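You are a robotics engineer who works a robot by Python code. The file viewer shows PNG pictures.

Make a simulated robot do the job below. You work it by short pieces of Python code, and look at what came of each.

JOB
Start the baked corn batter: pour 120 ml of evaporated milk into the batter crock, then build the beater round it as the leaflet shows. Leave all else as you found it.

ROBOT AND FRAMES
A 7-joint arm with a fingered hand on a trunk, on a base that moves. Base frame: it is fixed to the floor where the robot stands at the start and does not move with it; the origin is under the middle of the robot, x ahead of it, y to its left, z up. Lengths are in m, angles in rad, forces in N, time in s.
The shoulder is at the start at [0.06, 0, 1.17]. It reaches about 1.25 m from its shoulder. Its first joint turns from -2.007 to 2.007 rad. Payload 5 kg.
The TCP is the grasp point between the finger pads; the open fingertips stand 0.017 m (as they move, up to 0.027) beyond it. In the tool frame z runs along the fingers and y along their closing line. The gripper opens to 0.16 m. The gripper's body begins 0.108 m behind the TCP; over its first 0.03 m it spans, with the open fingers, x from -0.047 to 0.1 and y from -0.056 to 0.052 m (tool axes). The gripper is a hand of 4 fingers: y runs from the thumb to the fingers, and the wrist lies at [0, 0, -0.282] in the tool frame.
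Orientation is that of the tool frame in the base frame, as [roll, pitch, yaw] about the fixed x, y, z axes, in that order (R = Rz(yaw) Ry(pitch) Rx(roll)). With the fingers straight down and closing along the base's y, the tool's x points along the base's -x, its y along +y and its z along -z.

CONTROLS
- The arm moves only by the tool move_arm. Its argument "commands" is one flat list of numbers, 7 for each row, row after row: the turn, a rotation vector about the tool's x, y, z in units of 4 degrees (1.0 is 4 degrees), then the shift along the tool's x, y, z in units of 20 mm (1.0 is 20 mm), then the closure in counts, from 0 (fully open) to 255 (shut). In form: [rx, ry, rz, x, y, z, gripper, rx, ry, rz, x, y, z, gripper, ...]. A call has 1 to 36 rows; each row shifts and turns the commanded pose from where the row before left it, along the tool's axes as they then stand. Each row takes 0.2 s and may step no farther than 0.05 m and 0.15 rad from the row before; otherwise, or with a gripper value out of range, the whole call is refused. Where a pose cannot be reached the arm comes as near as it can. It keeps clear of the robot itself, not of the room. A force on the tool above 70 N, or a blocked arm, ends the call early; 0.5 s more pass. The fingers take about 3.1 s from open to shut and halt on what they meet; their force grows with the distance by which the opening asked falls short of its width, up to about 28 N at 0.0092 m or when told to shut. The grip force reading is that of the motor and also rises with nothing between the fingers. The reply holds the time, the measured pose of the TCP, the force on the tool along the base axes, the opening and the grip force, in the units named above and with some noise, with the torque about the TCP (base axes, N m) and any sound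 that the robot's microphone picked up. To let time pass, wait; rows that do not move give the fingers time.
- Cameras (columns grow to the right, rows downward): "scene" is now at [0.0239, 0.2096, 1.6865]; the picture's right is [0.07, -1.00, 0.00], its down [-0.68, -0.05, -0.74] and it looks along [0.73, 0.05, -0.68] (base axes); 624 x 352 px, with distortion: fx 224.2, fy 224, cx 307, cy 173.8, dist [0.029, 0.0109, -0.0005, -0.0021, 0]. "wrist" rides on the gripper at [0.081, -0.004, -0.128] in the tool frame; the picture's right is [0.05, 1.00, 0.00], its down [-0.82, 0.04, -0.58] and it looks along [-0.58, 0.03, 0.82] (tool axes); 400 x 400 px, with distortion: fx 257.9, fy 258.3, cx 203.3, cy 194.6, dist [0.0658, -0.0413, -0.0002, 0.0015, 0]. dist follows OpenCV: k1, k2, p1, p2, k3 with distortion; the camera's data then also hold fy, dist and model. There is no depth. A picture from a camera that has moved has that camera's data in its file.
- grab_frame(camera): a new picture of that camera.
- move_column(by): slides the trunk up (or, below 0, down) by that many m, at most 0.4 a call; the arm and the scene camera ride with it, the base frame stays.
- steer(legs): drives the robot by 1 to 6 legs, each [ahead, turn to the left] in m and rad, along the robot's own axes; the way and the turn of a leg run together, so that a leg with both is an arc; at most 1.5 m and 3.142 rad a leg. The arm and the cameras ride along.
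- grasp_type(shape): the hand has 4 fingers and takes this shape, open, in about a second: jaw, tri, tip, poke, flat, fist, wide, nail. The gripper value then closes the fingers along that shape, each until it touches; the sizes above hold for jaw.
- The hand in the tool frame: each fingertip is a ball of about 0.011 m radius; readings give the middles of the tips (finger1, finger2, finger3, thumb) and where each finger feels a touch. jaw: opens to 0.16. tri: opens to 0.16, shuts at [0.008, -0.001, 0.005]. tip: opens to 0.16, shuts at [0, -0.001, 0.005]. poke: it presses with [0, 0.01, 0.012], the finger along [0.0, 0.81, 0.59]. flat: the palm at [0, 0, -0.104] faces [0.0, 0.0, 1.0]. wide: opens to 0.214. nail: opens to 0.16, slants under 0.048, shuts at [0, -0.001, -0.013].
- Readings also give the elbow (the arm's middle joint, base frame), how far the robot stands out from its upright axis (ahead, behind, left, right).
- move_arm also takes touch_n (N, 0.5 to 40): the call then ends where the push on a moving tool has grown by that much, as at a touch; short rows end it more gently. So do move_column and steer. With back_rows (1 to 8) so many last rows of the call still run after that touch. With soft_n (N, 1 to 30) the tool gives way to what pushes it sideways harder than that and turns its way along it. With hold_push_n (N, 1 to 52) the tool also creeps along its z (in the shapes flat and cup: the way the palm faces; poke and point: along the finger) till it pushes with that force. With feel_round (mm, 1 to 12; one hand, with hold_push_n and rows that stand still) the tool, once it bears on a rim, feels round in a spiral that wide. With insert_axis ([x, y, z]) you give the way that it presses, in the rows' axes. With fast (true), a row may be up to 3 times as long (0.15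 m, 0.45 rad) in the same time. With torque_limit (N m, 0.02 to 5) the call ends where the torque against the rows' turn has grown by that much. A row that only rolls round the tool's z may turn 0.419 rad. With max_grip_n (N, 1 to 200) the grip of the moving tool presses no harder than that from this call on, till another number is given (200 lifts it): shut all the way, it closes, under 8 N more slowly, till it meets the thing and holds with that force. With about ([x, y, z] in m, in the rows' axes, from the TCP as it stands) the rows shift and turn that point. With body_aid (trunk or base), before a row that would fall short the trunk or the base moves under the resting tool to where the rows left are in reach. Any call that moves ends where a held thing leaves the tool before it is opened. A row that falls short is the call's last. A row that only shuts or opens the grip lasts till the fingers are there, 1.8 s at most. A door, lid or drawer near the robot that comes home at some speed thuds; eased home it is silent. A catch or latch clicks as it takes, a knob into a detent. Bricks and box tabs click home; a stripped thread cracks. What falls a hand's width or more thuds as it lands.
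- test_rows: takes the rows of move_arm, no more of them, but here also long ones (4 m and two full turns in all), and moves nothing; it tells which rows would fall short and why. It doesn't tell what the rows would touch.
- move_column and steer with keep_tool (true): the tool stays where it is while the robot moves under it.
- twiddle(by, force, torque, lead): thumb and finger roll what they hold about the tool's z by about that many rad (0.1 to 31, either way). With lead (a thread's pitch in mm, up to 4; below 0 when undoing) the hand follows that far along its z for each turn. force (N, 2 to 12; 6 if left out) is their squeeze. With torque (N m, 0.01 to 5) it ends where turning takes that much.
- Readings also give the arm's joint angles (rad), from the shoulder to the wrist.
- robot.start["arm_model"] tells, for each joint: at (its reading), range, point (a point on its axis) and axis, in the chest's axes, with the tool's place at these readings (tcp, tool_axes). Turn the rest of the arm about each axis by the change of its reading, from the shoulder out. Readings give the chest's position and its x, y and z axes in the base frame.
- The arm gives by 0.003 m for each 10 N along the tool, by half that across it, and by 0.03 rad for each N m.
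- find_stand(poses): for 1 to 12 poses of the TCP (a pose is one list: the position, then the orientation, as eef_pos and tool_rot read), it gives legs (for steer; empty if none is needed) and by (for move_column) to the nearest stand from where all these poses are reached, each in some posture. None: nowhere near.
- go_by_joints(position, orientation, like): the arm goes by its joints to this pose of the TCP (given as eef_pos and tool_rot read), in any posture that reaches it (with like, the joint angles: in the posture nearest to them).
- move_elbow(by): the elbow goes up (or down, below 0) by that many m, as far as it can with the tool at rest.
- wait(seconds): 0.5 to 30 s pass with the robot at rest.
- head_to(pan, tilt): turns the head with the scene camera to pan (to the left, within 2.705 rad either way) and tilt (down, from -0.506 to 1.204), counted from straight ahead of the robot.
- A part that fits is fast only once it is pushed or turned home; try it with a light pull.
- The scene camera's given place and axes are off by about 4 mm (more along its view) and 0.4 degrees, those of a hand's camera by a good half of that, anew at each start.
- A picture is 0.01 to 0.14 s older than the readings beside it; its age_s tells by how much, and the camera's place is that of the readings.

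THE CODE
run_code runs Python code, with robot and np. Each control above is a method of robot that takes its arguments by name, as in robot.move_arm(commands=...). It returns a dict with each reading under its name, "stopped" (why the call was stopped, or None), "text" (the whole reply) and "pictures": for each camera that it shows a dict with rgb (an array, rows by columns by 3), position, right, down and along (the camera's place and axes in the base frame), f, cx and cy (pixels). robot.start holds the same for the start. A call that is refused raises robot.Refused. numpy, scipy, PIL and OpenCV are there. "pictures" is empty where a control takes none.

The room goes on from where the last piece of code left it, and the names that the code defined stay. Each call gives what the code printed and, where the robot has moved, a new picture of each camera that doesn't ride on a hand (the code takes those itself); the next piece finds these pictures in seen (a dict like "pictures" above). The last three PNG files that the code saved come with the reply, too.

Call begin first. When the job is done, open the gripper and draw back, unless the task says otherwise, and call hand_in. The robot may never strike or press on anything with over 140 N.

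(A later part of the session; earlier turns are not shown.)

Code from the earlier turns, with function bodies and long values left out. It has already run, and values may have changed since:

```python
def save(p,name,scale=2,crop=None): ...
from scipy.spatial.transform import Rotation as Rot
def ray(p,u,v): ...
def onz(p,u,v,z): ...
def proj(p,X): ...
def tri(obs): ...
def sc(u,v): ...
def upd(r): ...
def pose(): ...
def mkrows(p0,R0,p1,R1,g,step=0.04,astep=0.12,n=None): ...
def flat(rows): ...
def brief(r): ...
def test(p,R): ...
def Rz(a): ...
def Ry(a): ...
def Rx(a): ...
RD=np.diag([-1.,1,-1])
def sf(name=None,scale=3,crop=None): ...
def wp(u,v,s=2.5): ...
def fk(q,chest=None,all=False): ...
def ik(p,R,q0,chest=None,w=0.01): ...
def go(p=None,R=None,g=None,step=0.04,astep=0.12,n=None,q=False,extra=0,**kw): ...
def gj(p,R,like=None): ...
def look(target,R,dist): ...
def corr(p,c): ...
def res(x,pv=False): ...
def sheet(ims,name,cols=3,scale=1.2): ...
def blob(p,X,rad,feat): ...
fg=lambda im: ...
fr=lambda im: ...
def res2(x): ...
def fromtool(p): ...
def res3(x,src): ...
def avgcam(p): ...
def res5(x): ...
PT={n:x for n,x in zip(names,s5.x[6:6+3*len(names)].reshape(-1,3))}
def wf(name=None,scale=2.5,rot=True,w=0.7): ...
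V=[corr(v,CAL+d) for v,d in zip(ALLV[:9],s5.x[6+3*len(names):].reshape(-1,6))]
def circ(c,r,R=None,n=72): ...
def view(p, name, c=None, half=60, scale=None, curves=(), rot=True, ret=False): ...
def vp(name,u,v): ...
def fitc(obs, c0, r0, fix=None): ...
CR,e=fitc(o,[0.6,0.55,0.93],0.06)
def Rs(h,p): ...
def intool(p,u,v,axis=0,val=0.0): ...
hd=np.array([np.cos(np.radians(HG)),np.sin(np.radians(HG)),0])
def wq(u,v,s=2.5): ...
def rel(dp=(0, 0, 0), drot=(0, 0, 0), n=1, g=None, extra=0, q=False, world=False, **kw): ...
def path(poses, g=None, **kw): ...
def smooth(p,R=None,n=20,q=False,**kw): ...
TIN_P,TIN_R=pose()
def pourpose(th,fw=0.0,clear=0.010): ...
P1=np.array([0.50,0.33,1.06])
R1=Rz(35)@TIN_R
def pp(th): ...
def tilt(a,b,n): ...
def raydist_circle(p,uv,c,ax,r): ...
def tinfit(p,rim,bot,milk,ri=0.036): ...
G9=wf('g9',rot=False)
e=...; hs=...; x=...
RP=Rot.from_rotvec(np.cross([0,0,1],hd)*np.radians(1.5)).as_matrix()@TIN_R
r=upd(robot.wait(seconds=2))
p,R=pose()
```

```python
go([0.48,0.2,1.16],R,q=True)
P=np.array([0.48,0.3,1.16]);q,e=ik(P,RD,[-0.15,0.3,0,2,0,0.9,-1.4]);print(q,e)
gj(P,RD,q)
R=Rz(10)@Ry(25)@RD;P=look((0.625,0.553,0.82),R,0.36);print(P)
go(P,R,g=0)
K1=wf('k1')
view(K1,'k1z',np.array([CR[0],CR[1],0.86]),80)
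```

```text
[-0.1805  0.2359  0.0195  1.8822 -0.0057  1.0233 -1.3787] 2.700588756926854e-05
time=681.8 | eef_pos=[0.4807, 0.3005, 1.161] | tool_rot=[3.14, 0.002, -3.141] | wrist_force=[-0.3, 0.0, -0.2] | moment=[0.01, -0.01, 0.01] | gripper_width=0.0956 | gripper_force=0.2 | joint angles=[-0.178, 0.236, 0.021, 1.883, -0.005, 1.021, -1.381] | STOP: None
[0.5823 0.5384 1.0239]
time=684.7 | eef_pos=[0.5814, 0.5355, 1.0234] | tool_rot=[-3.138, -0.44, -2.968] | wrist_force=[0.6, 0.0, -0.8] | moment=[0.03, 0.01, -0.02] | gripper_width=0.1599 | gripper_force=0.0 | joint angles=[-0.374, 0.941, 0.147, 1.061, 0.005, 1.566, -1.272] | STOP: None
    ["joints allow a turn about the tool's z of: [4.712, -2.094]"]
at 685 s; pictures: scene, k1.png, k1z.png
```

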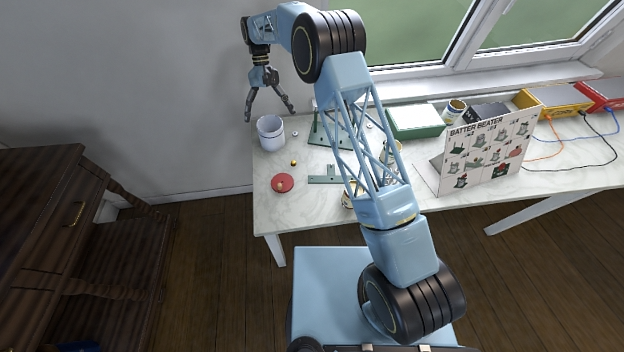

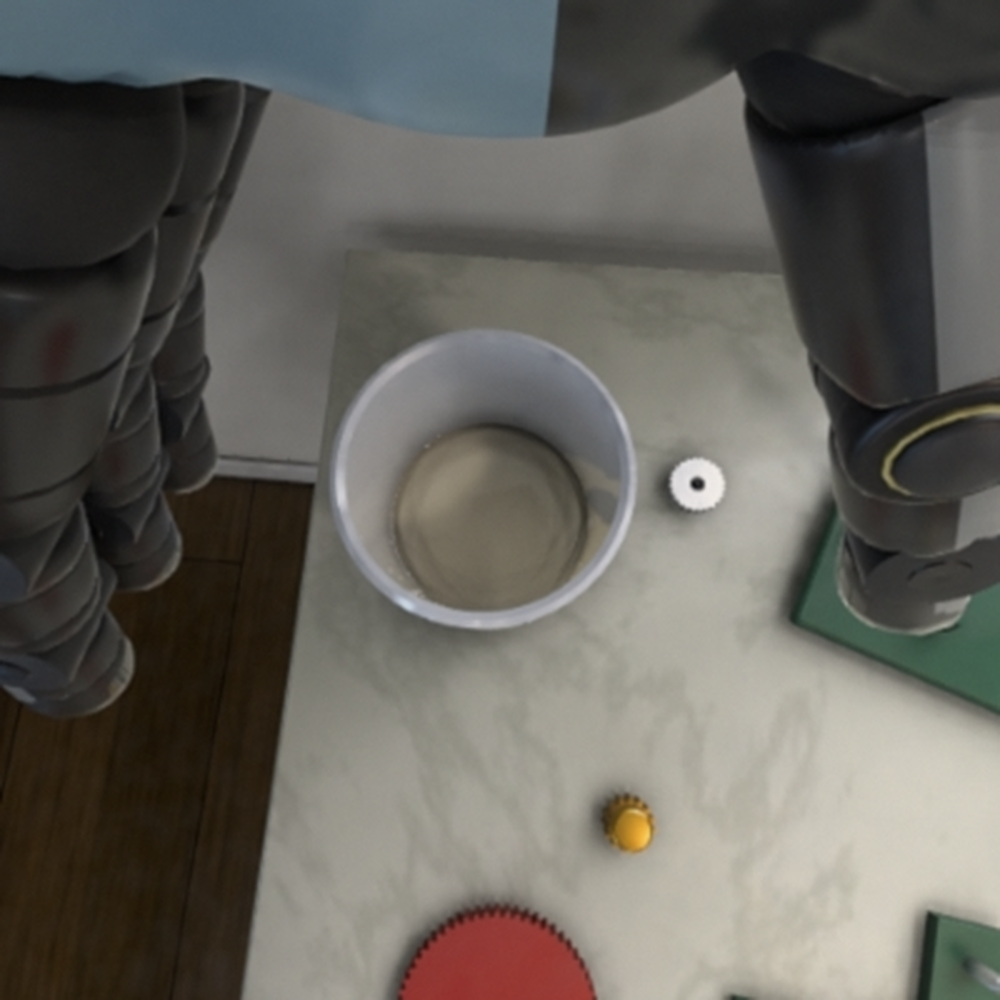

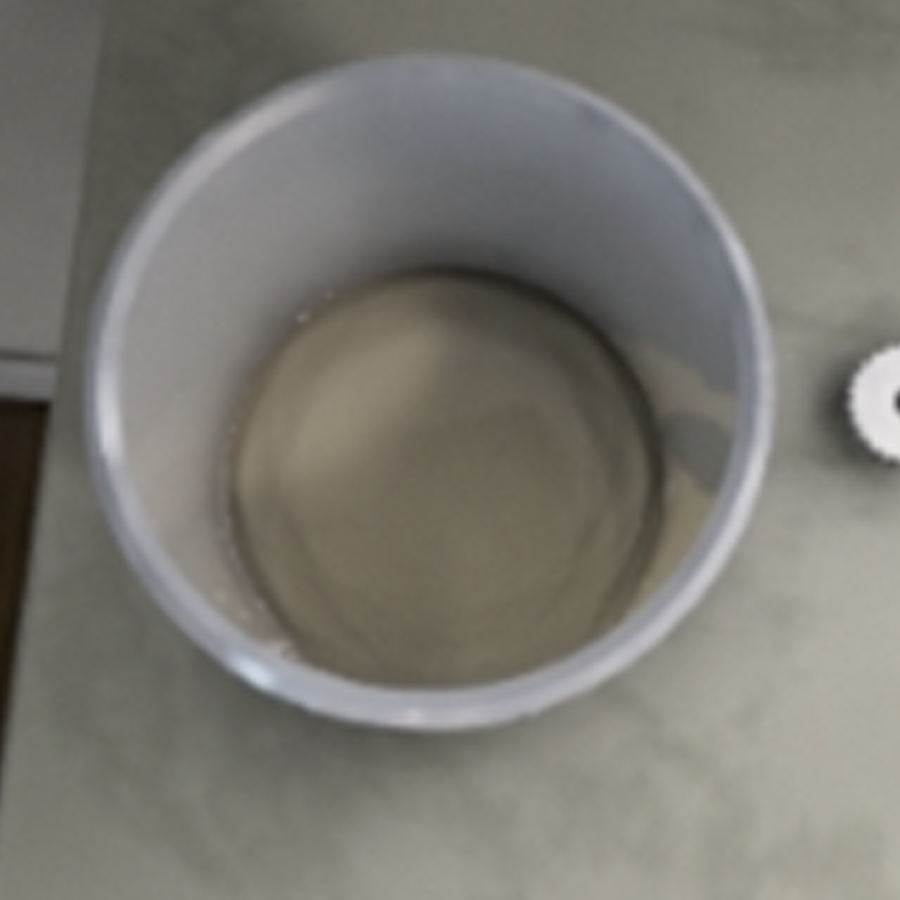

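```python
go([0.55,0.45,1.06],Rz(0)@Ry(10)@RD,q=True)
B=[]
for yaw,pit,P in [(-11,0,(0.56,0.27,1.01)),(-11,22,(0.63,0.255,1.04)),(-75,10,(0.62,0.33,1.05)),(45,10,(0.59,0.19,1.05))]:
    R=Rz(yaw)@Ry(pit)@RD;go(P,R,q=True);B.append(wf('b%d'%len(B)))
```

```text
at 699 s; pictures: scene, b1.png, b2.png, b3.png
```

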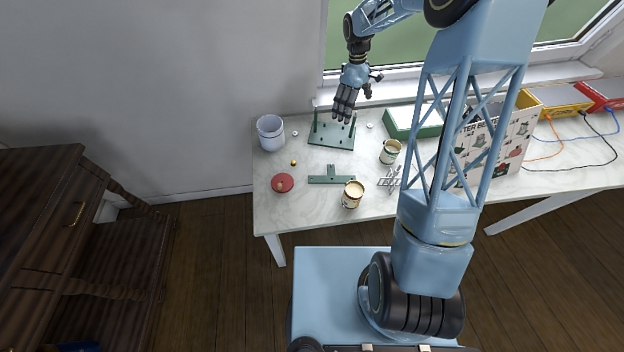

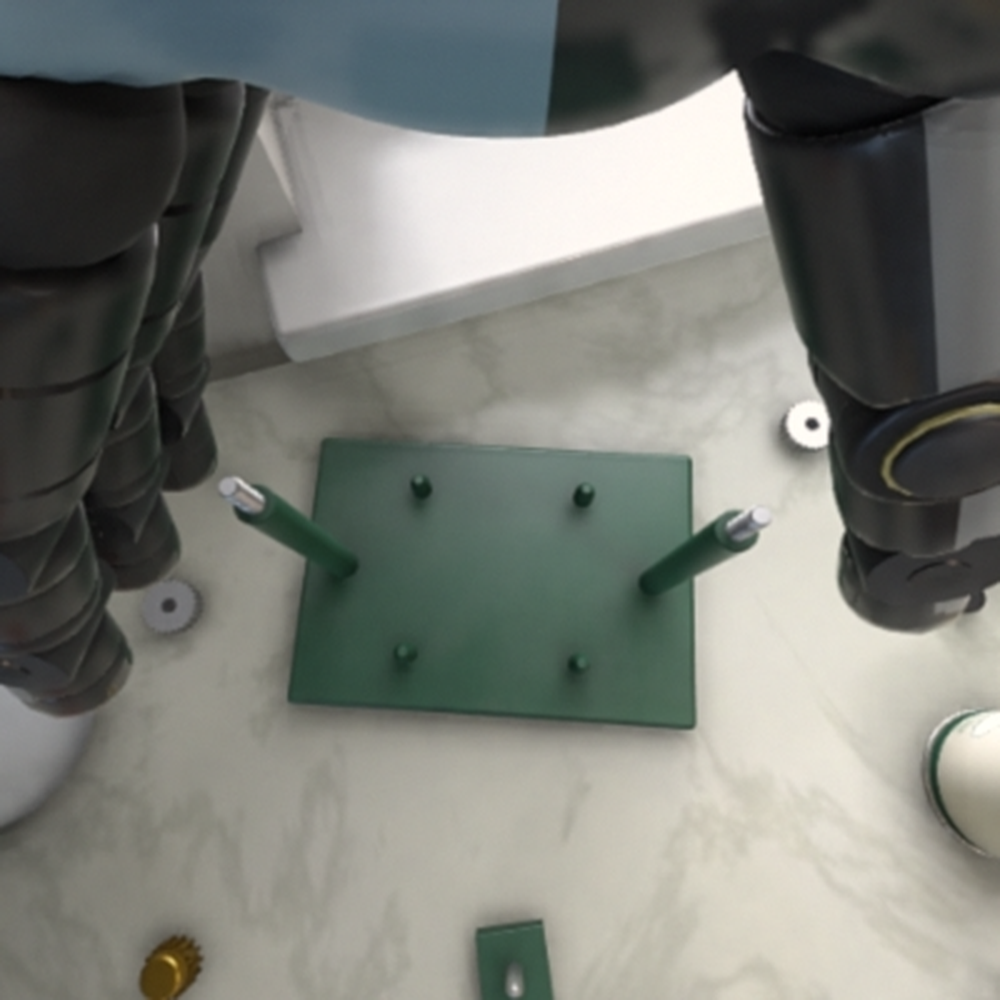

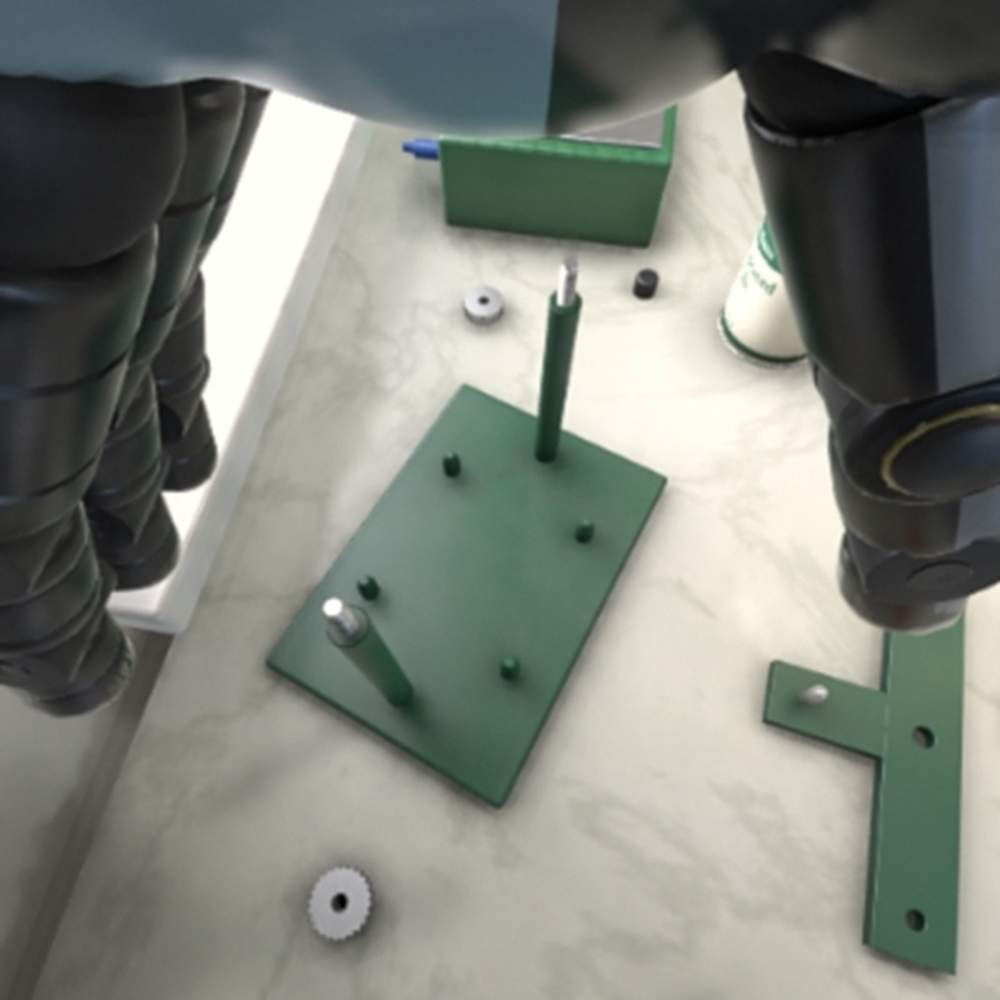

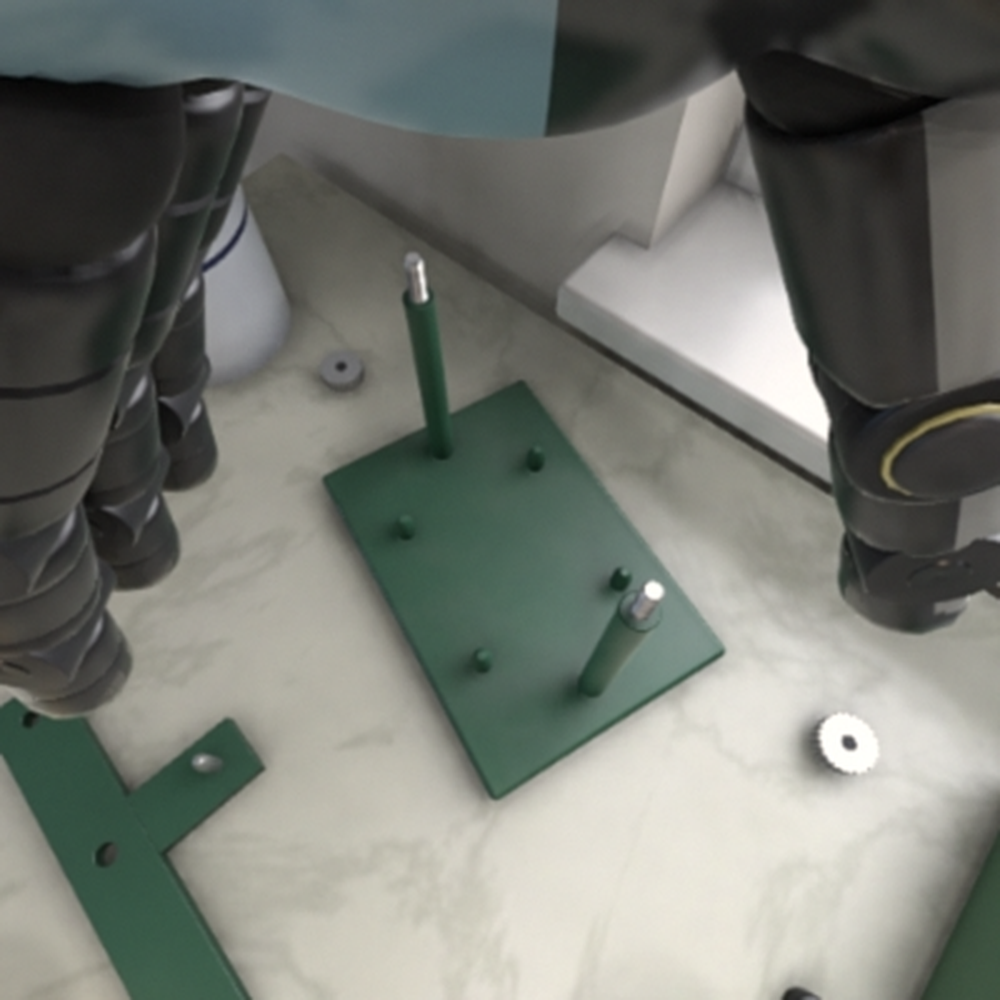

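```python
def T(d,s=2.5): return tri([(p,*wp(*uv,s)) for p,uv in d])
for n,d in dict(
 postL=[(B[1],(228,487)),(B[2],(333,607)),(B[3],(413,259)),(V[6],(315,321))],
 postR=[(B[1],(761,517)),(B[2],(571,263)),(B[3],(653,590)),(V[6],(777,417))],
 shL=[(B[1],(250,503)),(B[2],(347,627)),(B[3],(420,297))],
 shR=[(B[1],(736,529)),(B[2],(566,299)),(B[3],(641,610))],
 pegBL=[(B[1],(421,486)),(B[2],(368,588)),(B[3],(535,459))],
 pegBR=[(B[1],(583,495)),(B[2],(451,465)),(B[3],(621,578))],
 pegFL=[(B[1],(404,654)),(B[2],(509,668)),(B[3],(406,527))],
 pegFR=[(B[1],(577,664)),(B[2],(584,531)),(B[3],(483,660))],
 cFL=[(B[1],(289,701)),(B[2],(500,806)),(B[3],(324,478))],
 cFR=[(B[1],(695,727)),(B[2],(666,479)),(B[3],(495,798))],
 cBL=[(B[1],(323,438)),(B[2],(266,662)),(B[3],(523,380))],
 cBR=[(B[1],(691,456)),(B[2],(465,384)),(B[3],(724,651))],
 nutL_=[(B[1],(168,605)),(B[2],(339,902)),(B[3],(340,366)),(K1,(697,484))],
 nutR_=[(B[1],(811,423)),(B[2],(483,300)),(B[3],(849,742))],
 sill=[(B[1],(277,334)),(B[3],(560,287)),(V[6],(375,289))],
 wallc=[(B[1],(302,231)),(B[3],(650,247)),(V[6],(413,217))],
 brpeg=[(B[2],(822,691)),(B[3],(200,763)),(V[6],(460,931)),(V[0],(598,468))],
 cap=[(B[2],(646,276)),(V[4],(487,379)),(V[5],(667,502))],
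 ).items():
    X,e=T(d);PT[n]=X;print(n,X,e)
print(np.mean([PT[k] for k in ('pegBL','pegBR','pegFL','pegFR')],0),(PT['postL']+PT['postR'])/2,np.linalg.norm(PT['postL']-PT['postR']))
a=view(B[0],'z1',PT['postL']-[0,0,.01],25,ret=True);b=view(B[0],'z2',PT['postR']-[0,0,.01],25,ret=True)
sheet([a,b],'z',2,0.7);save(B[0]['rgb'][::-1,::-1],'b0',2.5)
```

```text
postL [0.6765 0.3404 0.9785] [0.0008, 0.0008, 0.0005, 0.0005]
postR [0.6392 0.1648 0.979 ] [0.0005, 0.0006, 0.0002, 0.0004]
shL [0.677  0.3413 0.9549] [0.0013, 0.0006, 0.0009]
shR [0.6396 0.1647 0.9565] [0.0004, 0.0005, 0.0004]
pegBL [0.7152 0.2902 0.8202] [0.0002, 0.0007, 0.0005]
pegBR [0.6955 0.1954 0.8204] [0.0006, 0.0005, 0.0001]
pegFL [0.6203 0.3103 0.8199] [0.0015, 0.0009, 0.0007]
pegFR [0.6006 0.2153 0.8202] [0.0014, 0.0007, 0.0007]
cFL [0.6044 0.3788 0.811 ] [0.0009, 0.0007, 0.0004]
cFR [0.5581 0.1574 0.8107] [0.0007, 0.0005, 0.0002]
cBL [0.7579 0.3473 0.8107] [0.0006, 0.0003, 0.0004]
cBR [0.7105 0.1255 0.8122] [0.0008, 0.0004, 0.0005]
nutL_ [0.6673 0.4432 0.8145] [0.0006, 0.0013, 0.0007, 0.001]
nutR_ [0.7206 0.0499 0.8137] [0.0004, 0.0006, 0.0002]
sill [0.7918 0.3499 0.8765] [0.0018, 0.0021, 0.0013]
wallc [0.8532 0.3317 0.8786] [0.0006, 0.001, 0.0006]
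brpeg [0.4573 0.2729 0.8307] [0.0008, 0.0008, 0.0007, 0.001]
cap [ 0.6075 -0.0092  0.8134] [0.0011, 0.0006, 0.0008]
[0.6579 0.2528 0.8202] [0.6579 0.2526 0.9787] 0.1794939736069237
at 699 s; pictures: z.png, b0.png
```

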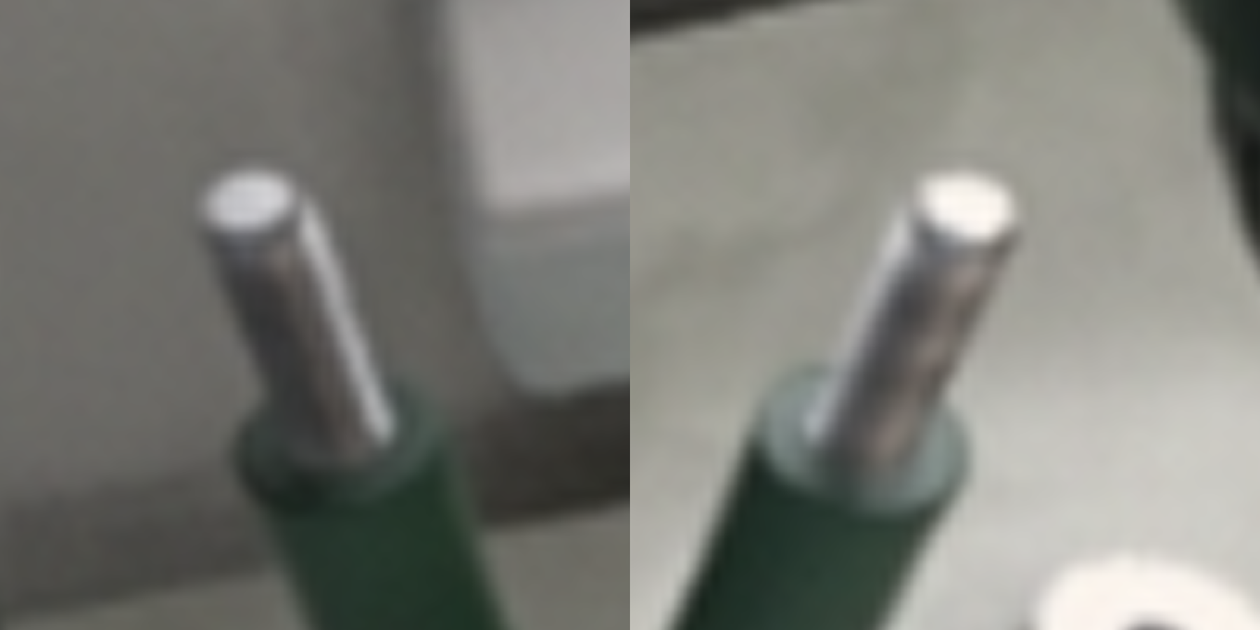

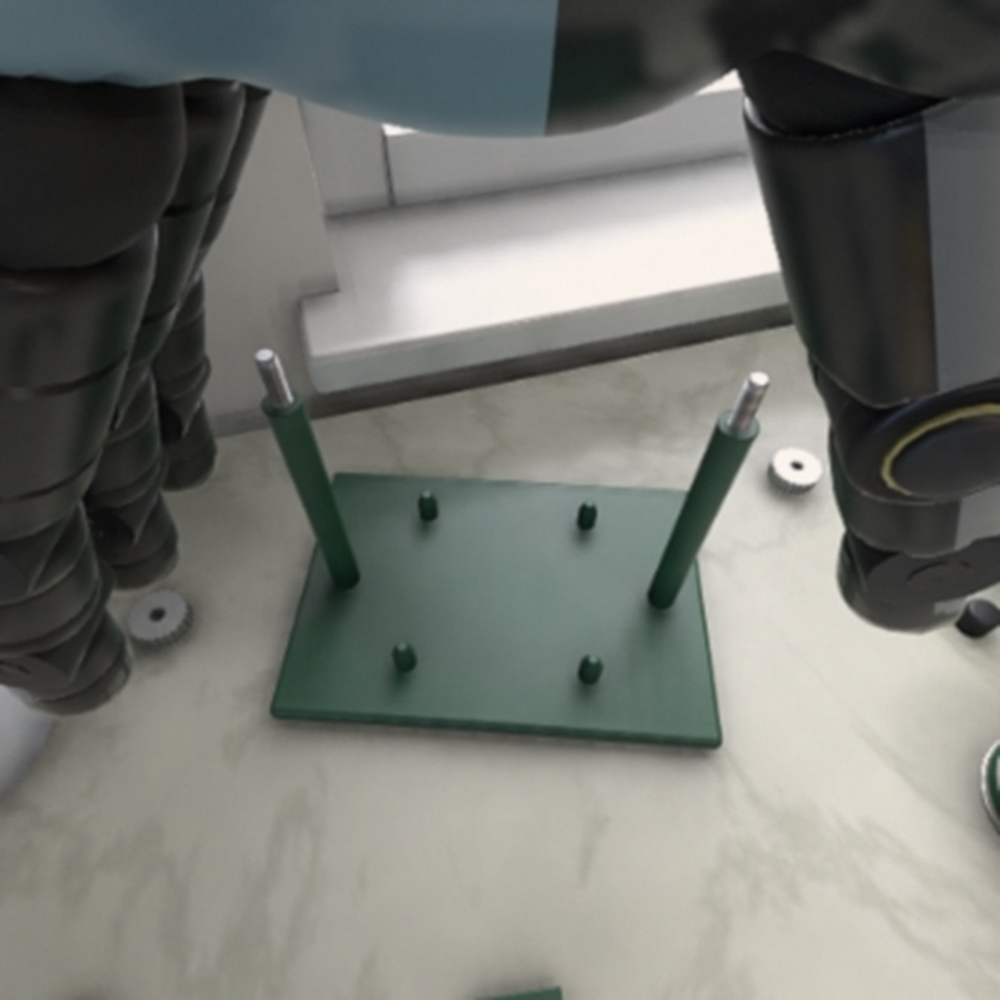

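```python
BC=np.array([0.6579,0.2527]);BY=np.degrees(np.arctan2(*(PT['postL']-PT['postR'])[[1,0]]))-90;print(BY)
o=[(V[7],*wp(*a)) for a in [(395,314),(264,425),(507,413),(300,350),(470,340)]]+[(V[8],*wp(*a)) for a in [(487,239),(375,330),(599,325),(410,265),(565,263)]]+[vp('k1z',*a) for a in [(440,55),(85,400),(775,390),(430,732),(190,160),(670,150),(190,635),(670,635)]]
CR,e=fitc(o,[0.6,0.55,0.93],0.06);print('crock rim',CR,e)
RC=Rz(BY-90)@RD
go([0.58,0.3,1.08],Rz(-30)@RD,q=True)
go([CR[0],CR[1],1.03],RC)
go([CR[0],CR[1],0.96],RC,step=0.02)
K2=wf();view(K2,'k2',None,scale=2.5,curves=[circ(CR[:3],CR[3]),circ([CR[0],CR[1],0.803],CR[3])])
```

```text
-11.990332791748315
crock rim [0.6216 0.5526 0.9255 0.0609] 0.0005852947271088024
time=704.4 | eef_pos=[0.6195, 0.5524, 1.0289] | tool_rot=[3.139, 0.005, 1.363] | wrist_force=[-0.5, 0.4, 0.7] | moment=[-0.02, -0.05, 0.0] | gripper_width=0.1599 | gripper_force=0.0 | joint angles=[-0.628, 0.759, -0.239, 1.353, 0.182, 1.052, 0.56] | STOP: None
    ["joints allow a turn about the tool's z of: [2.793, -4.189]"]
time=705.7 | eef_pos=[0.6226, 0.5517, 0.9612] | tool_rot=[-3.139, -0.002, 1.364] | wrist_force=[-0.2, -1.0, 0.2] | moment=[0.0, -0.03, -0.05] | gripper_width=0.1599 | gripper_force=0.1 | joint angles=[-0.613, 0.831, -0.216, 1.379, 0.199, 0.953, 0.545] | STOP: None
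    ["joints allow a turn about the tool's z of: [2.967, -4.189]"]
at 707 s; pictures: scene, k2.png
```

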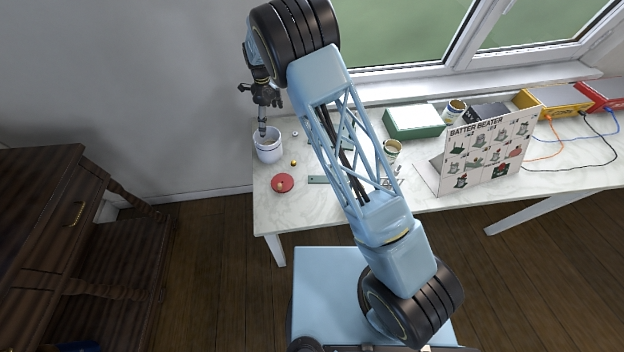

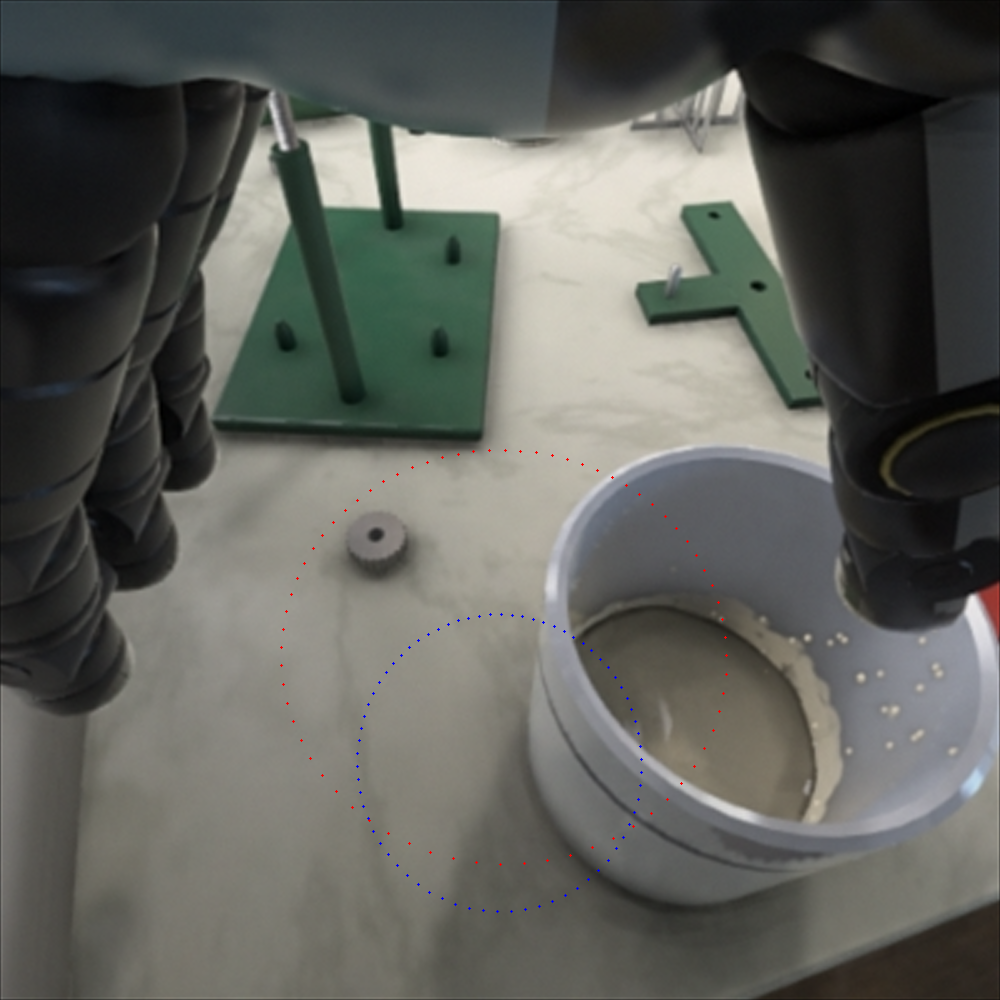

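```python
r=upd(robot.wait(seconds=3));print(r['text'])
K3=wf()
print('change',np.abs(K3['rgb'].astype(int)-K2['rgb']).mean())
o=[(K3,*wp(*a)) for a in [(720,444),(545,580),(600,484),(590,720),(800,851),(930,822)]]
x,e=fitc(o,[0.55,0.55,0.9255],0.061,{3:0.0609});print(x,e)
go([0.60,0.553,1.06],RC,step=0.02)
K4=wf('k4')
R=Rz(-60)@Ry(20)@RD
P=look((0.57,0.55,0.81),R,0.42);print(P)
go(P,R);K5=wf('k5')
sf('s',8,(225,95,335,205))
```

```text
time: 711.4
eef_pos: [0.622, 0.5528, 0.9614]
tool_rot: [-3.14, -0.002, 1.364]
wrist_force: [0.8, -0.2, 0.4]
mean force: [-0.06, -0.11, 0.07]
moment: [0.0, 0.01, 0.01]
gripper_width: 0.1599
gripper_force: 0.0
shape: jaw
fingertips: [[0.03, 0.0903, 0.0062], [0.0003, 0.0902, 0.0064], [-0.0303, 0.0898, 0.0071], [0.0008, -0.0919, 0.0043]]
joint angles: [-0.613, 0.833, -0.216, 1.379, 0.199, 0.951, 0.545]
elbow: [0.2463, 0.4114, 1.4737]
trunk travel left (down, up): [-0.525, 0.465]
robot x, y, heading: [-0.1432, 0.1932, -0.009]
stands out: [0.872, 0.31, 0.474, 0.35]
chest position: [-0.1447, 0.1946, 1.1696]
chest axes: [[0.9999, -0.0104, -0.0001], [0.0104, 0.9999, -0.0003], [0.0001, 0.0003, 1.0]]
head pan, tilt: [0.0, 1.0]
change 8.561252083333333
[0.5486 0.5605 0.9237 0.0609] 0.00047179482910033644
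time=713.8 | eef_pos=[0.5997, 0.5537, 1.058] | tool_rot=[-3.14, -0.002, 1.364] | wrist_force=[0.7, 0.3, 0.5] | moment=[0.0, -0.01, 0.02] | gripper_width=0.1599 | gripper_force=0.1 | joint angles=[-0.653, 0.702, -0.253, 1.393, 0.188, 1.068, 0.562] | STOP: None
    ["joints allow a turn about the tool's z of: [2.967, -4.189]"]
[0.5234 0.6131 1.0671]
time=716.5 | eef_pos=[0.5245, 0.6112, 1.0666] | tool_rot=[-3.142, -0.341, 2.099] | wrist_force=[-0.1, 0.4, 0.0] | moment=[0.01, -0.04, 0.02] | gripper_width=0.1599 | gripper_force=0.0 | joint angles=[-0.421, 0.628, 0.093, 1.522, 0.339, 1.031, -0.222] | STOP: None
    ["joints allow a turn about the tool's z of: [3.665, -3.665]"]
at 717 s; pictures: scene, k4.png, k5.png, s.png
```

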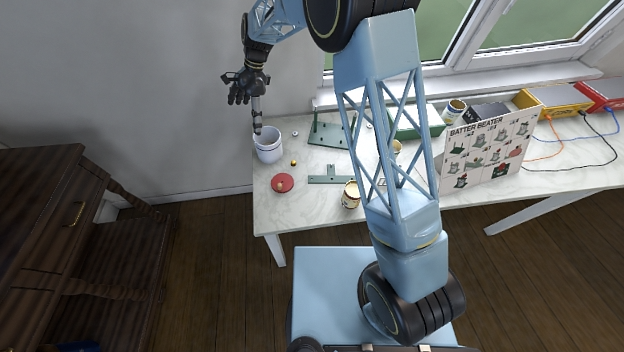

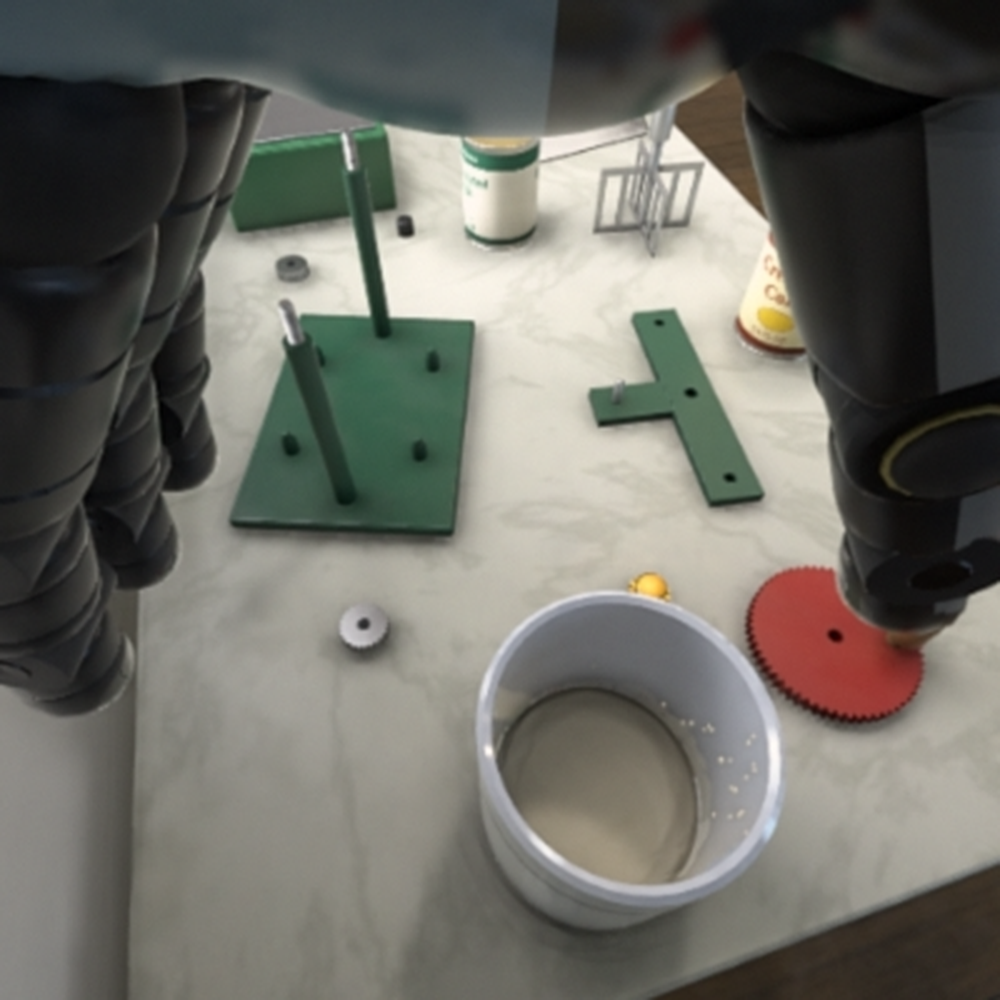

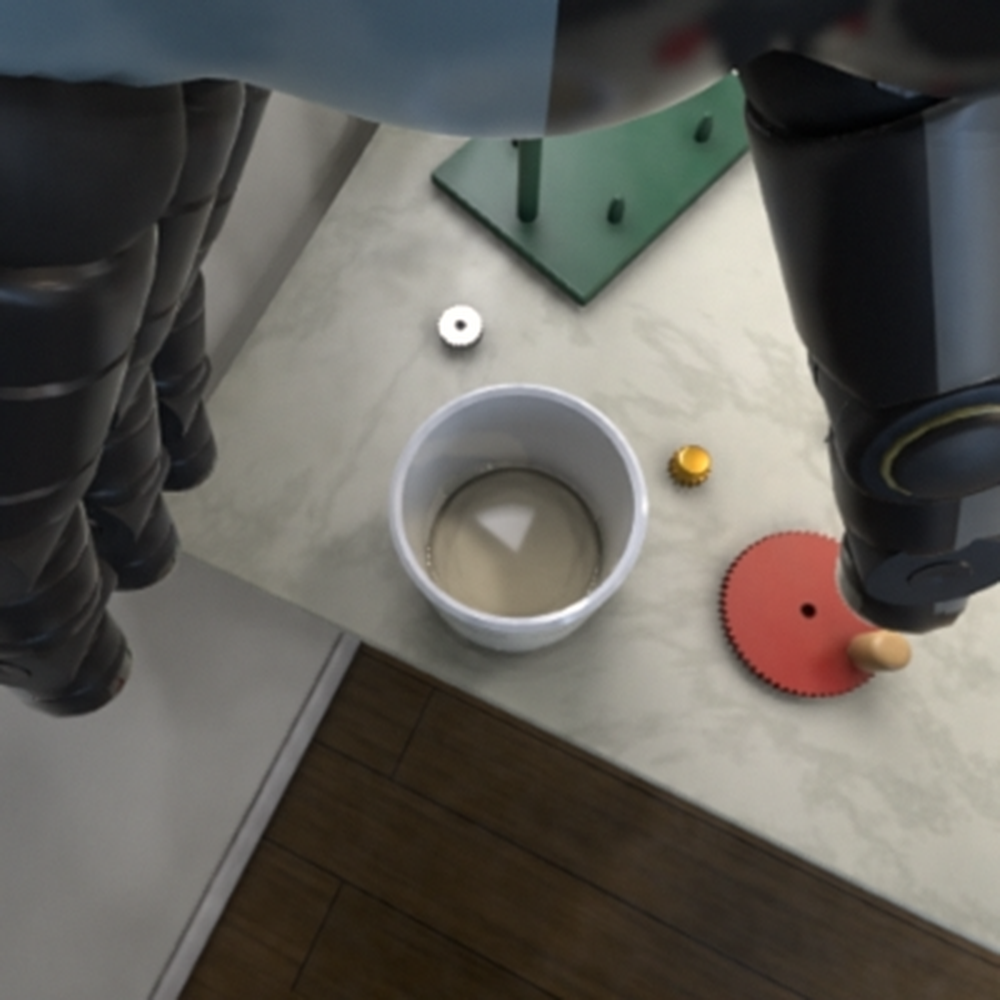

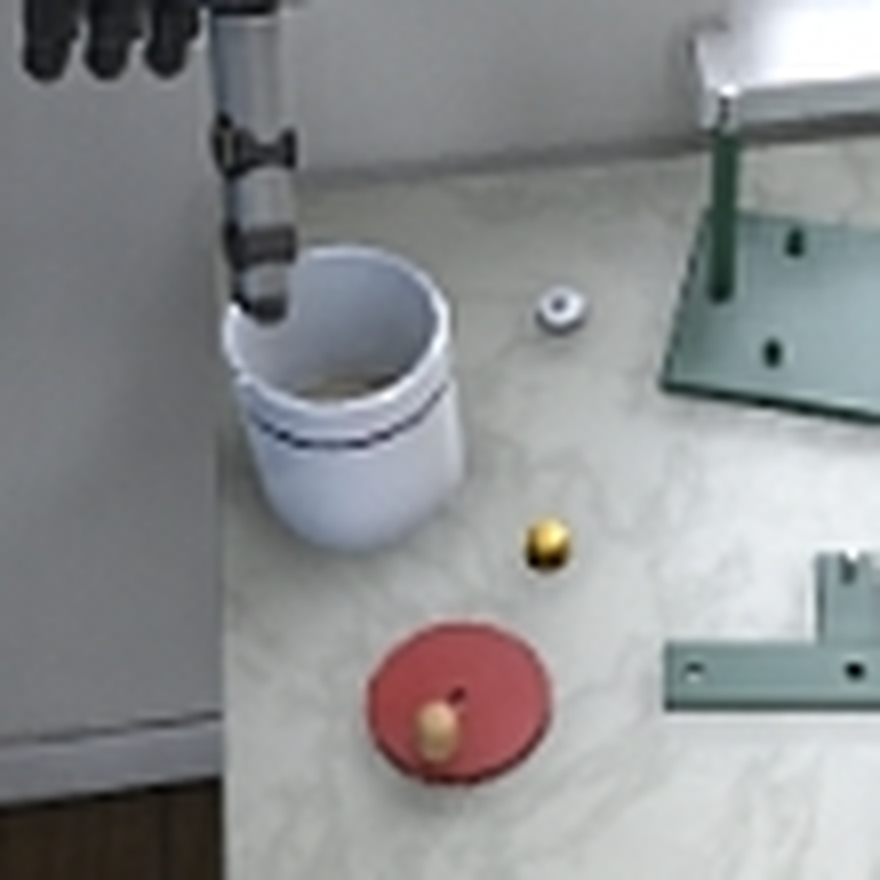

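```python
o=[(K3,*wp(*a)) for a in [(720,444),(545,580),(600,484)]]+[(K4,*wp(*a)) for a in [(618,590),(476,730),(785,760),(520,625),(735,640)]]+[(K5,*wp(*a)) for a in [(520,382),(390,505),(649,510),(430,415),(612,417)]]
CR0=CR.copy();CR,e=fitc(o,[0.55,0.55,0.9255],0.061);print(CR,e)
go([CR[0],CR[1],1.03],RC,q=True)
go([CR[0],CR[1],0.965],RC,step=0.02)
K2=wf(w=1.5);view(K2,'k2',None,scale=2.5,curves=[circ(CR[:3],CR[3]),circ([CR[0],CR[1],0.803],CR[3])])
```

```text
[0.5478 0.5604 0.9233 0.0613] 0.0006169845550976066
time=720.5 | eef_pos=[0.5505, 0.5603, 0.9666] | tool_rot=[3.137, 0.0, 1.363] | wrist_force=[0.3, -0.1, -0.2] | moment=[0.02, 0.02, -0.02] | gripper_width=0.1599 | gripper_force=0.1 | joint angles=[-0.686, 0.719, -0.218, 1.588, 0.187, 0.852, 0.593] | STOP: None
    ["joints allow a turn about the tool's z of: [2.967, -4.363]"]
at 722 s; pictures: scene, k2.png
```

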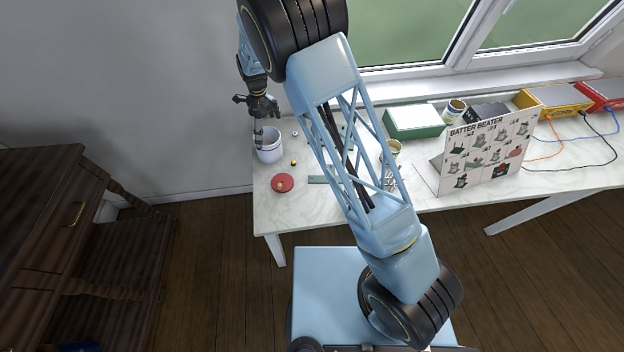

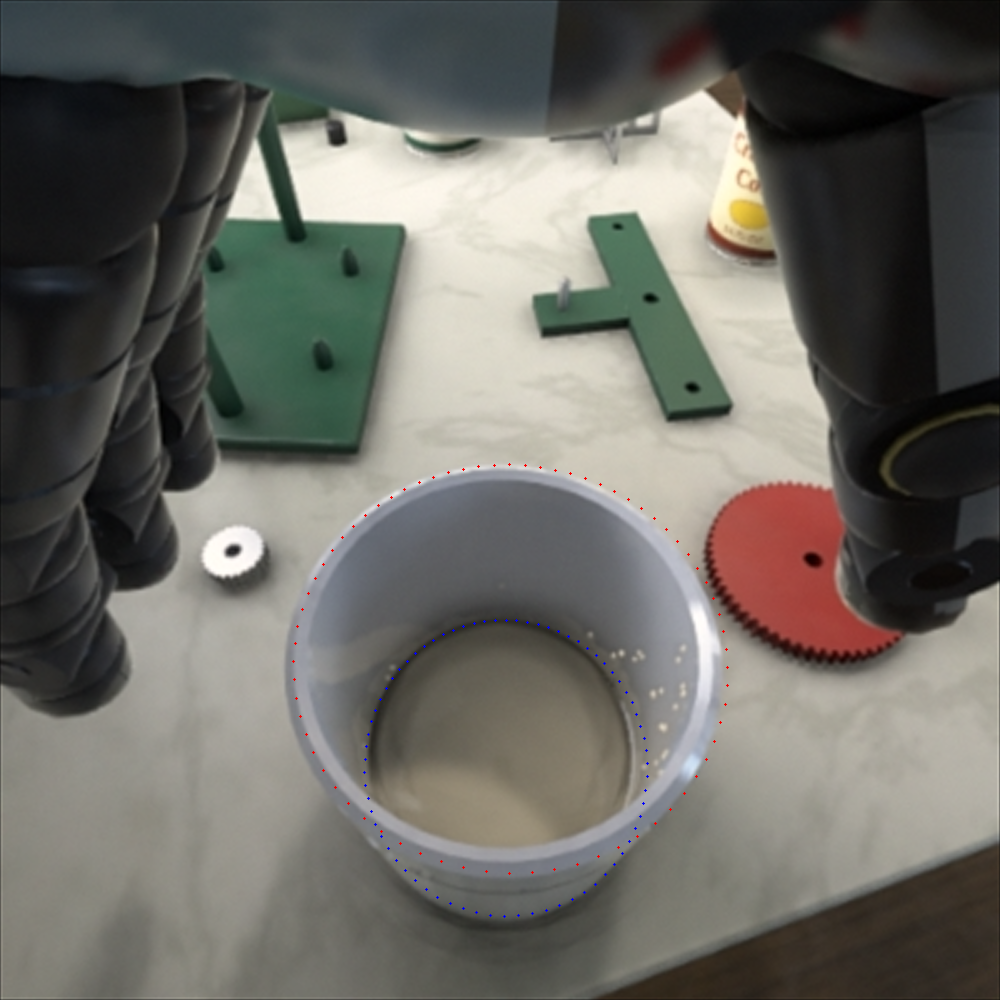

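```python
CR[0]=0.5493
r=go([CR[0]+0.001,CR[1],0.893],RC,step=0.012,touch_n=4)
K=wf('k')
assert not r['stopped']
```

```text
time=725.5 | eef_pos=[0.5488, 0.5602, 0.8922] | tool_rot=[3.14, 0.002, 1.358] | wrist_force=[0.4, -0.7, 0.2] | moment=[0.02, 0.01, 0.01] | gripper_width=0.1599 | gripper_force=0.0 | joint angles=[-0.681, 0.817, -0.213, 1.597, 0.225, 0.754, 0.571] | STOP: None
    ["joints allow a turn about the tool's z of: [2.967, -4.363]"]
at 726 s; pictures: scene, k.png
```

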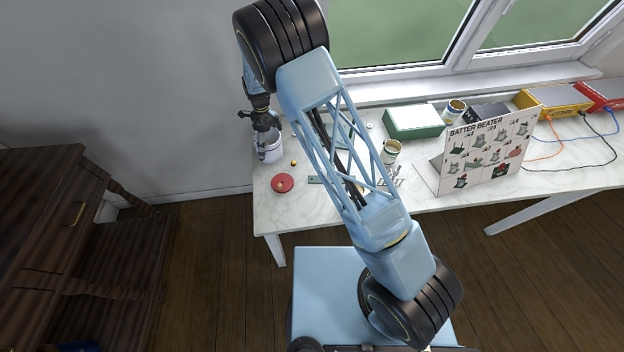

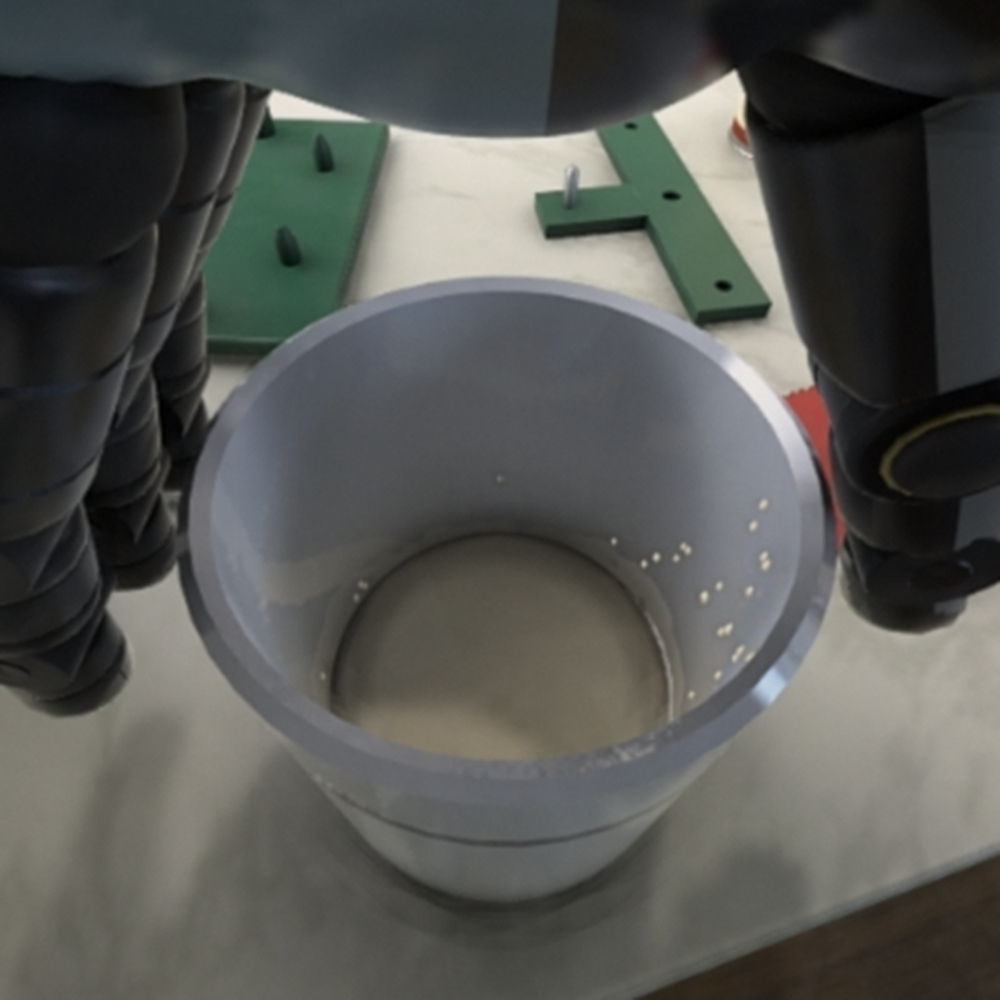

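```python
rel(g=50,extra=1,max_grip_n=6,q=True)
rel(g=255,extra=4,max_grip_n=6)
r=rel(g=255,extra=3,max_grip_n=28);print(r['fingertips'])
Ka=wf()
CR_P,CR_R=pose()
smooth(CR_P+[0,0,0.02],CR_R,n=10)
r=upd(robot.wait(seconds=4));print(r['mean force'],r['moment'])
Kb=wf('k')
```

```text
time=730.4 | eef_pos=[0.5485, 0.5603, 0.8918] | tool_rot=[3.138, 0.002, 1.358] | wrist_force=[0.1, 0.1, 0.0] | moment=[-0.01, -0.11, 0.0] | gripper_width=0.1114 | gripper_force=5.9 | joint angles=[-0.684, 0.815, -0.215, 1.6, 0.225, 0.747, 0.572] | STOP: None
    ['mean force: [0.55, -0.32, 0.08]', 'touch: [[0.0261, 0.0548, 0.0065], [0.0005, 0.0616, 0.0058], [-0.027, 0.0531, 0.0059], [-0.0012, -0.0606, -0.0225]]', "joints allow a turn about the tool's z of: [2.967, -4.363]"]
time=731.8 | eef_pos=[0.5482, 0.5599, 0.8912] | tool_rot=[3.134, 0.001, 1.359] | wrist_force=[-0.6, -0.9, 0.6] | moment=[-0.03, -0.24, -0.04] | gripper_width=0.1086 | gripper_force=28.2 | joint angles=[-0.686, 0.815, -0.216, 1.602, 0.223, 0.744, 0.574] | STOP: None
    ['mean force: [-0.45, -0.2, -0.15]', 'touch: [[0.0266, 0.0544, 0.0062], [0.0013, 0.0611, 0.0062], [-0.0267, 0.0524, 0.0057], [-0.0015, -0.0605, 0.0035]]', "joints allow a turn about the tool's z of: [2.967, -4.363]"]
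[[0.0299, 0.0619, 0.0055], [0.0, 0.0681, 0.006], [-0.0307, 0.0598, 0.0058], [0.0003, -0.0704, 0.0047]]
time=734.6 | eef_pos=[0.5476, 0.5593, 0.9126] | tool_rot=[3.141, 0.002, 1.359] | wrist_force=[-0.8, 0.0, -9.2] | moment=[0.01, 0.02, -0.02] | gripper_width=0.1086 | gripper_force=28.1 | joint angles=[-0.684, 0.787, -0.218, 1.599, 0.218, 0.78, 0.576] | STOP: None
    ['touch: [[0.0268, 0.055, 0.0053], [0.0007, 0.0611, 0.0061], [-0.0268, 0.0525, 0.0062], [-0.0006, -0.061, -0.0196]]', "joints allow a turn about the tool's z of: [2.967, -4.363]"]
[-0.03, 0.16, -8.38] [0.01, -0.05, -0.02]
at 739 s; pictures: scene, k.png
```

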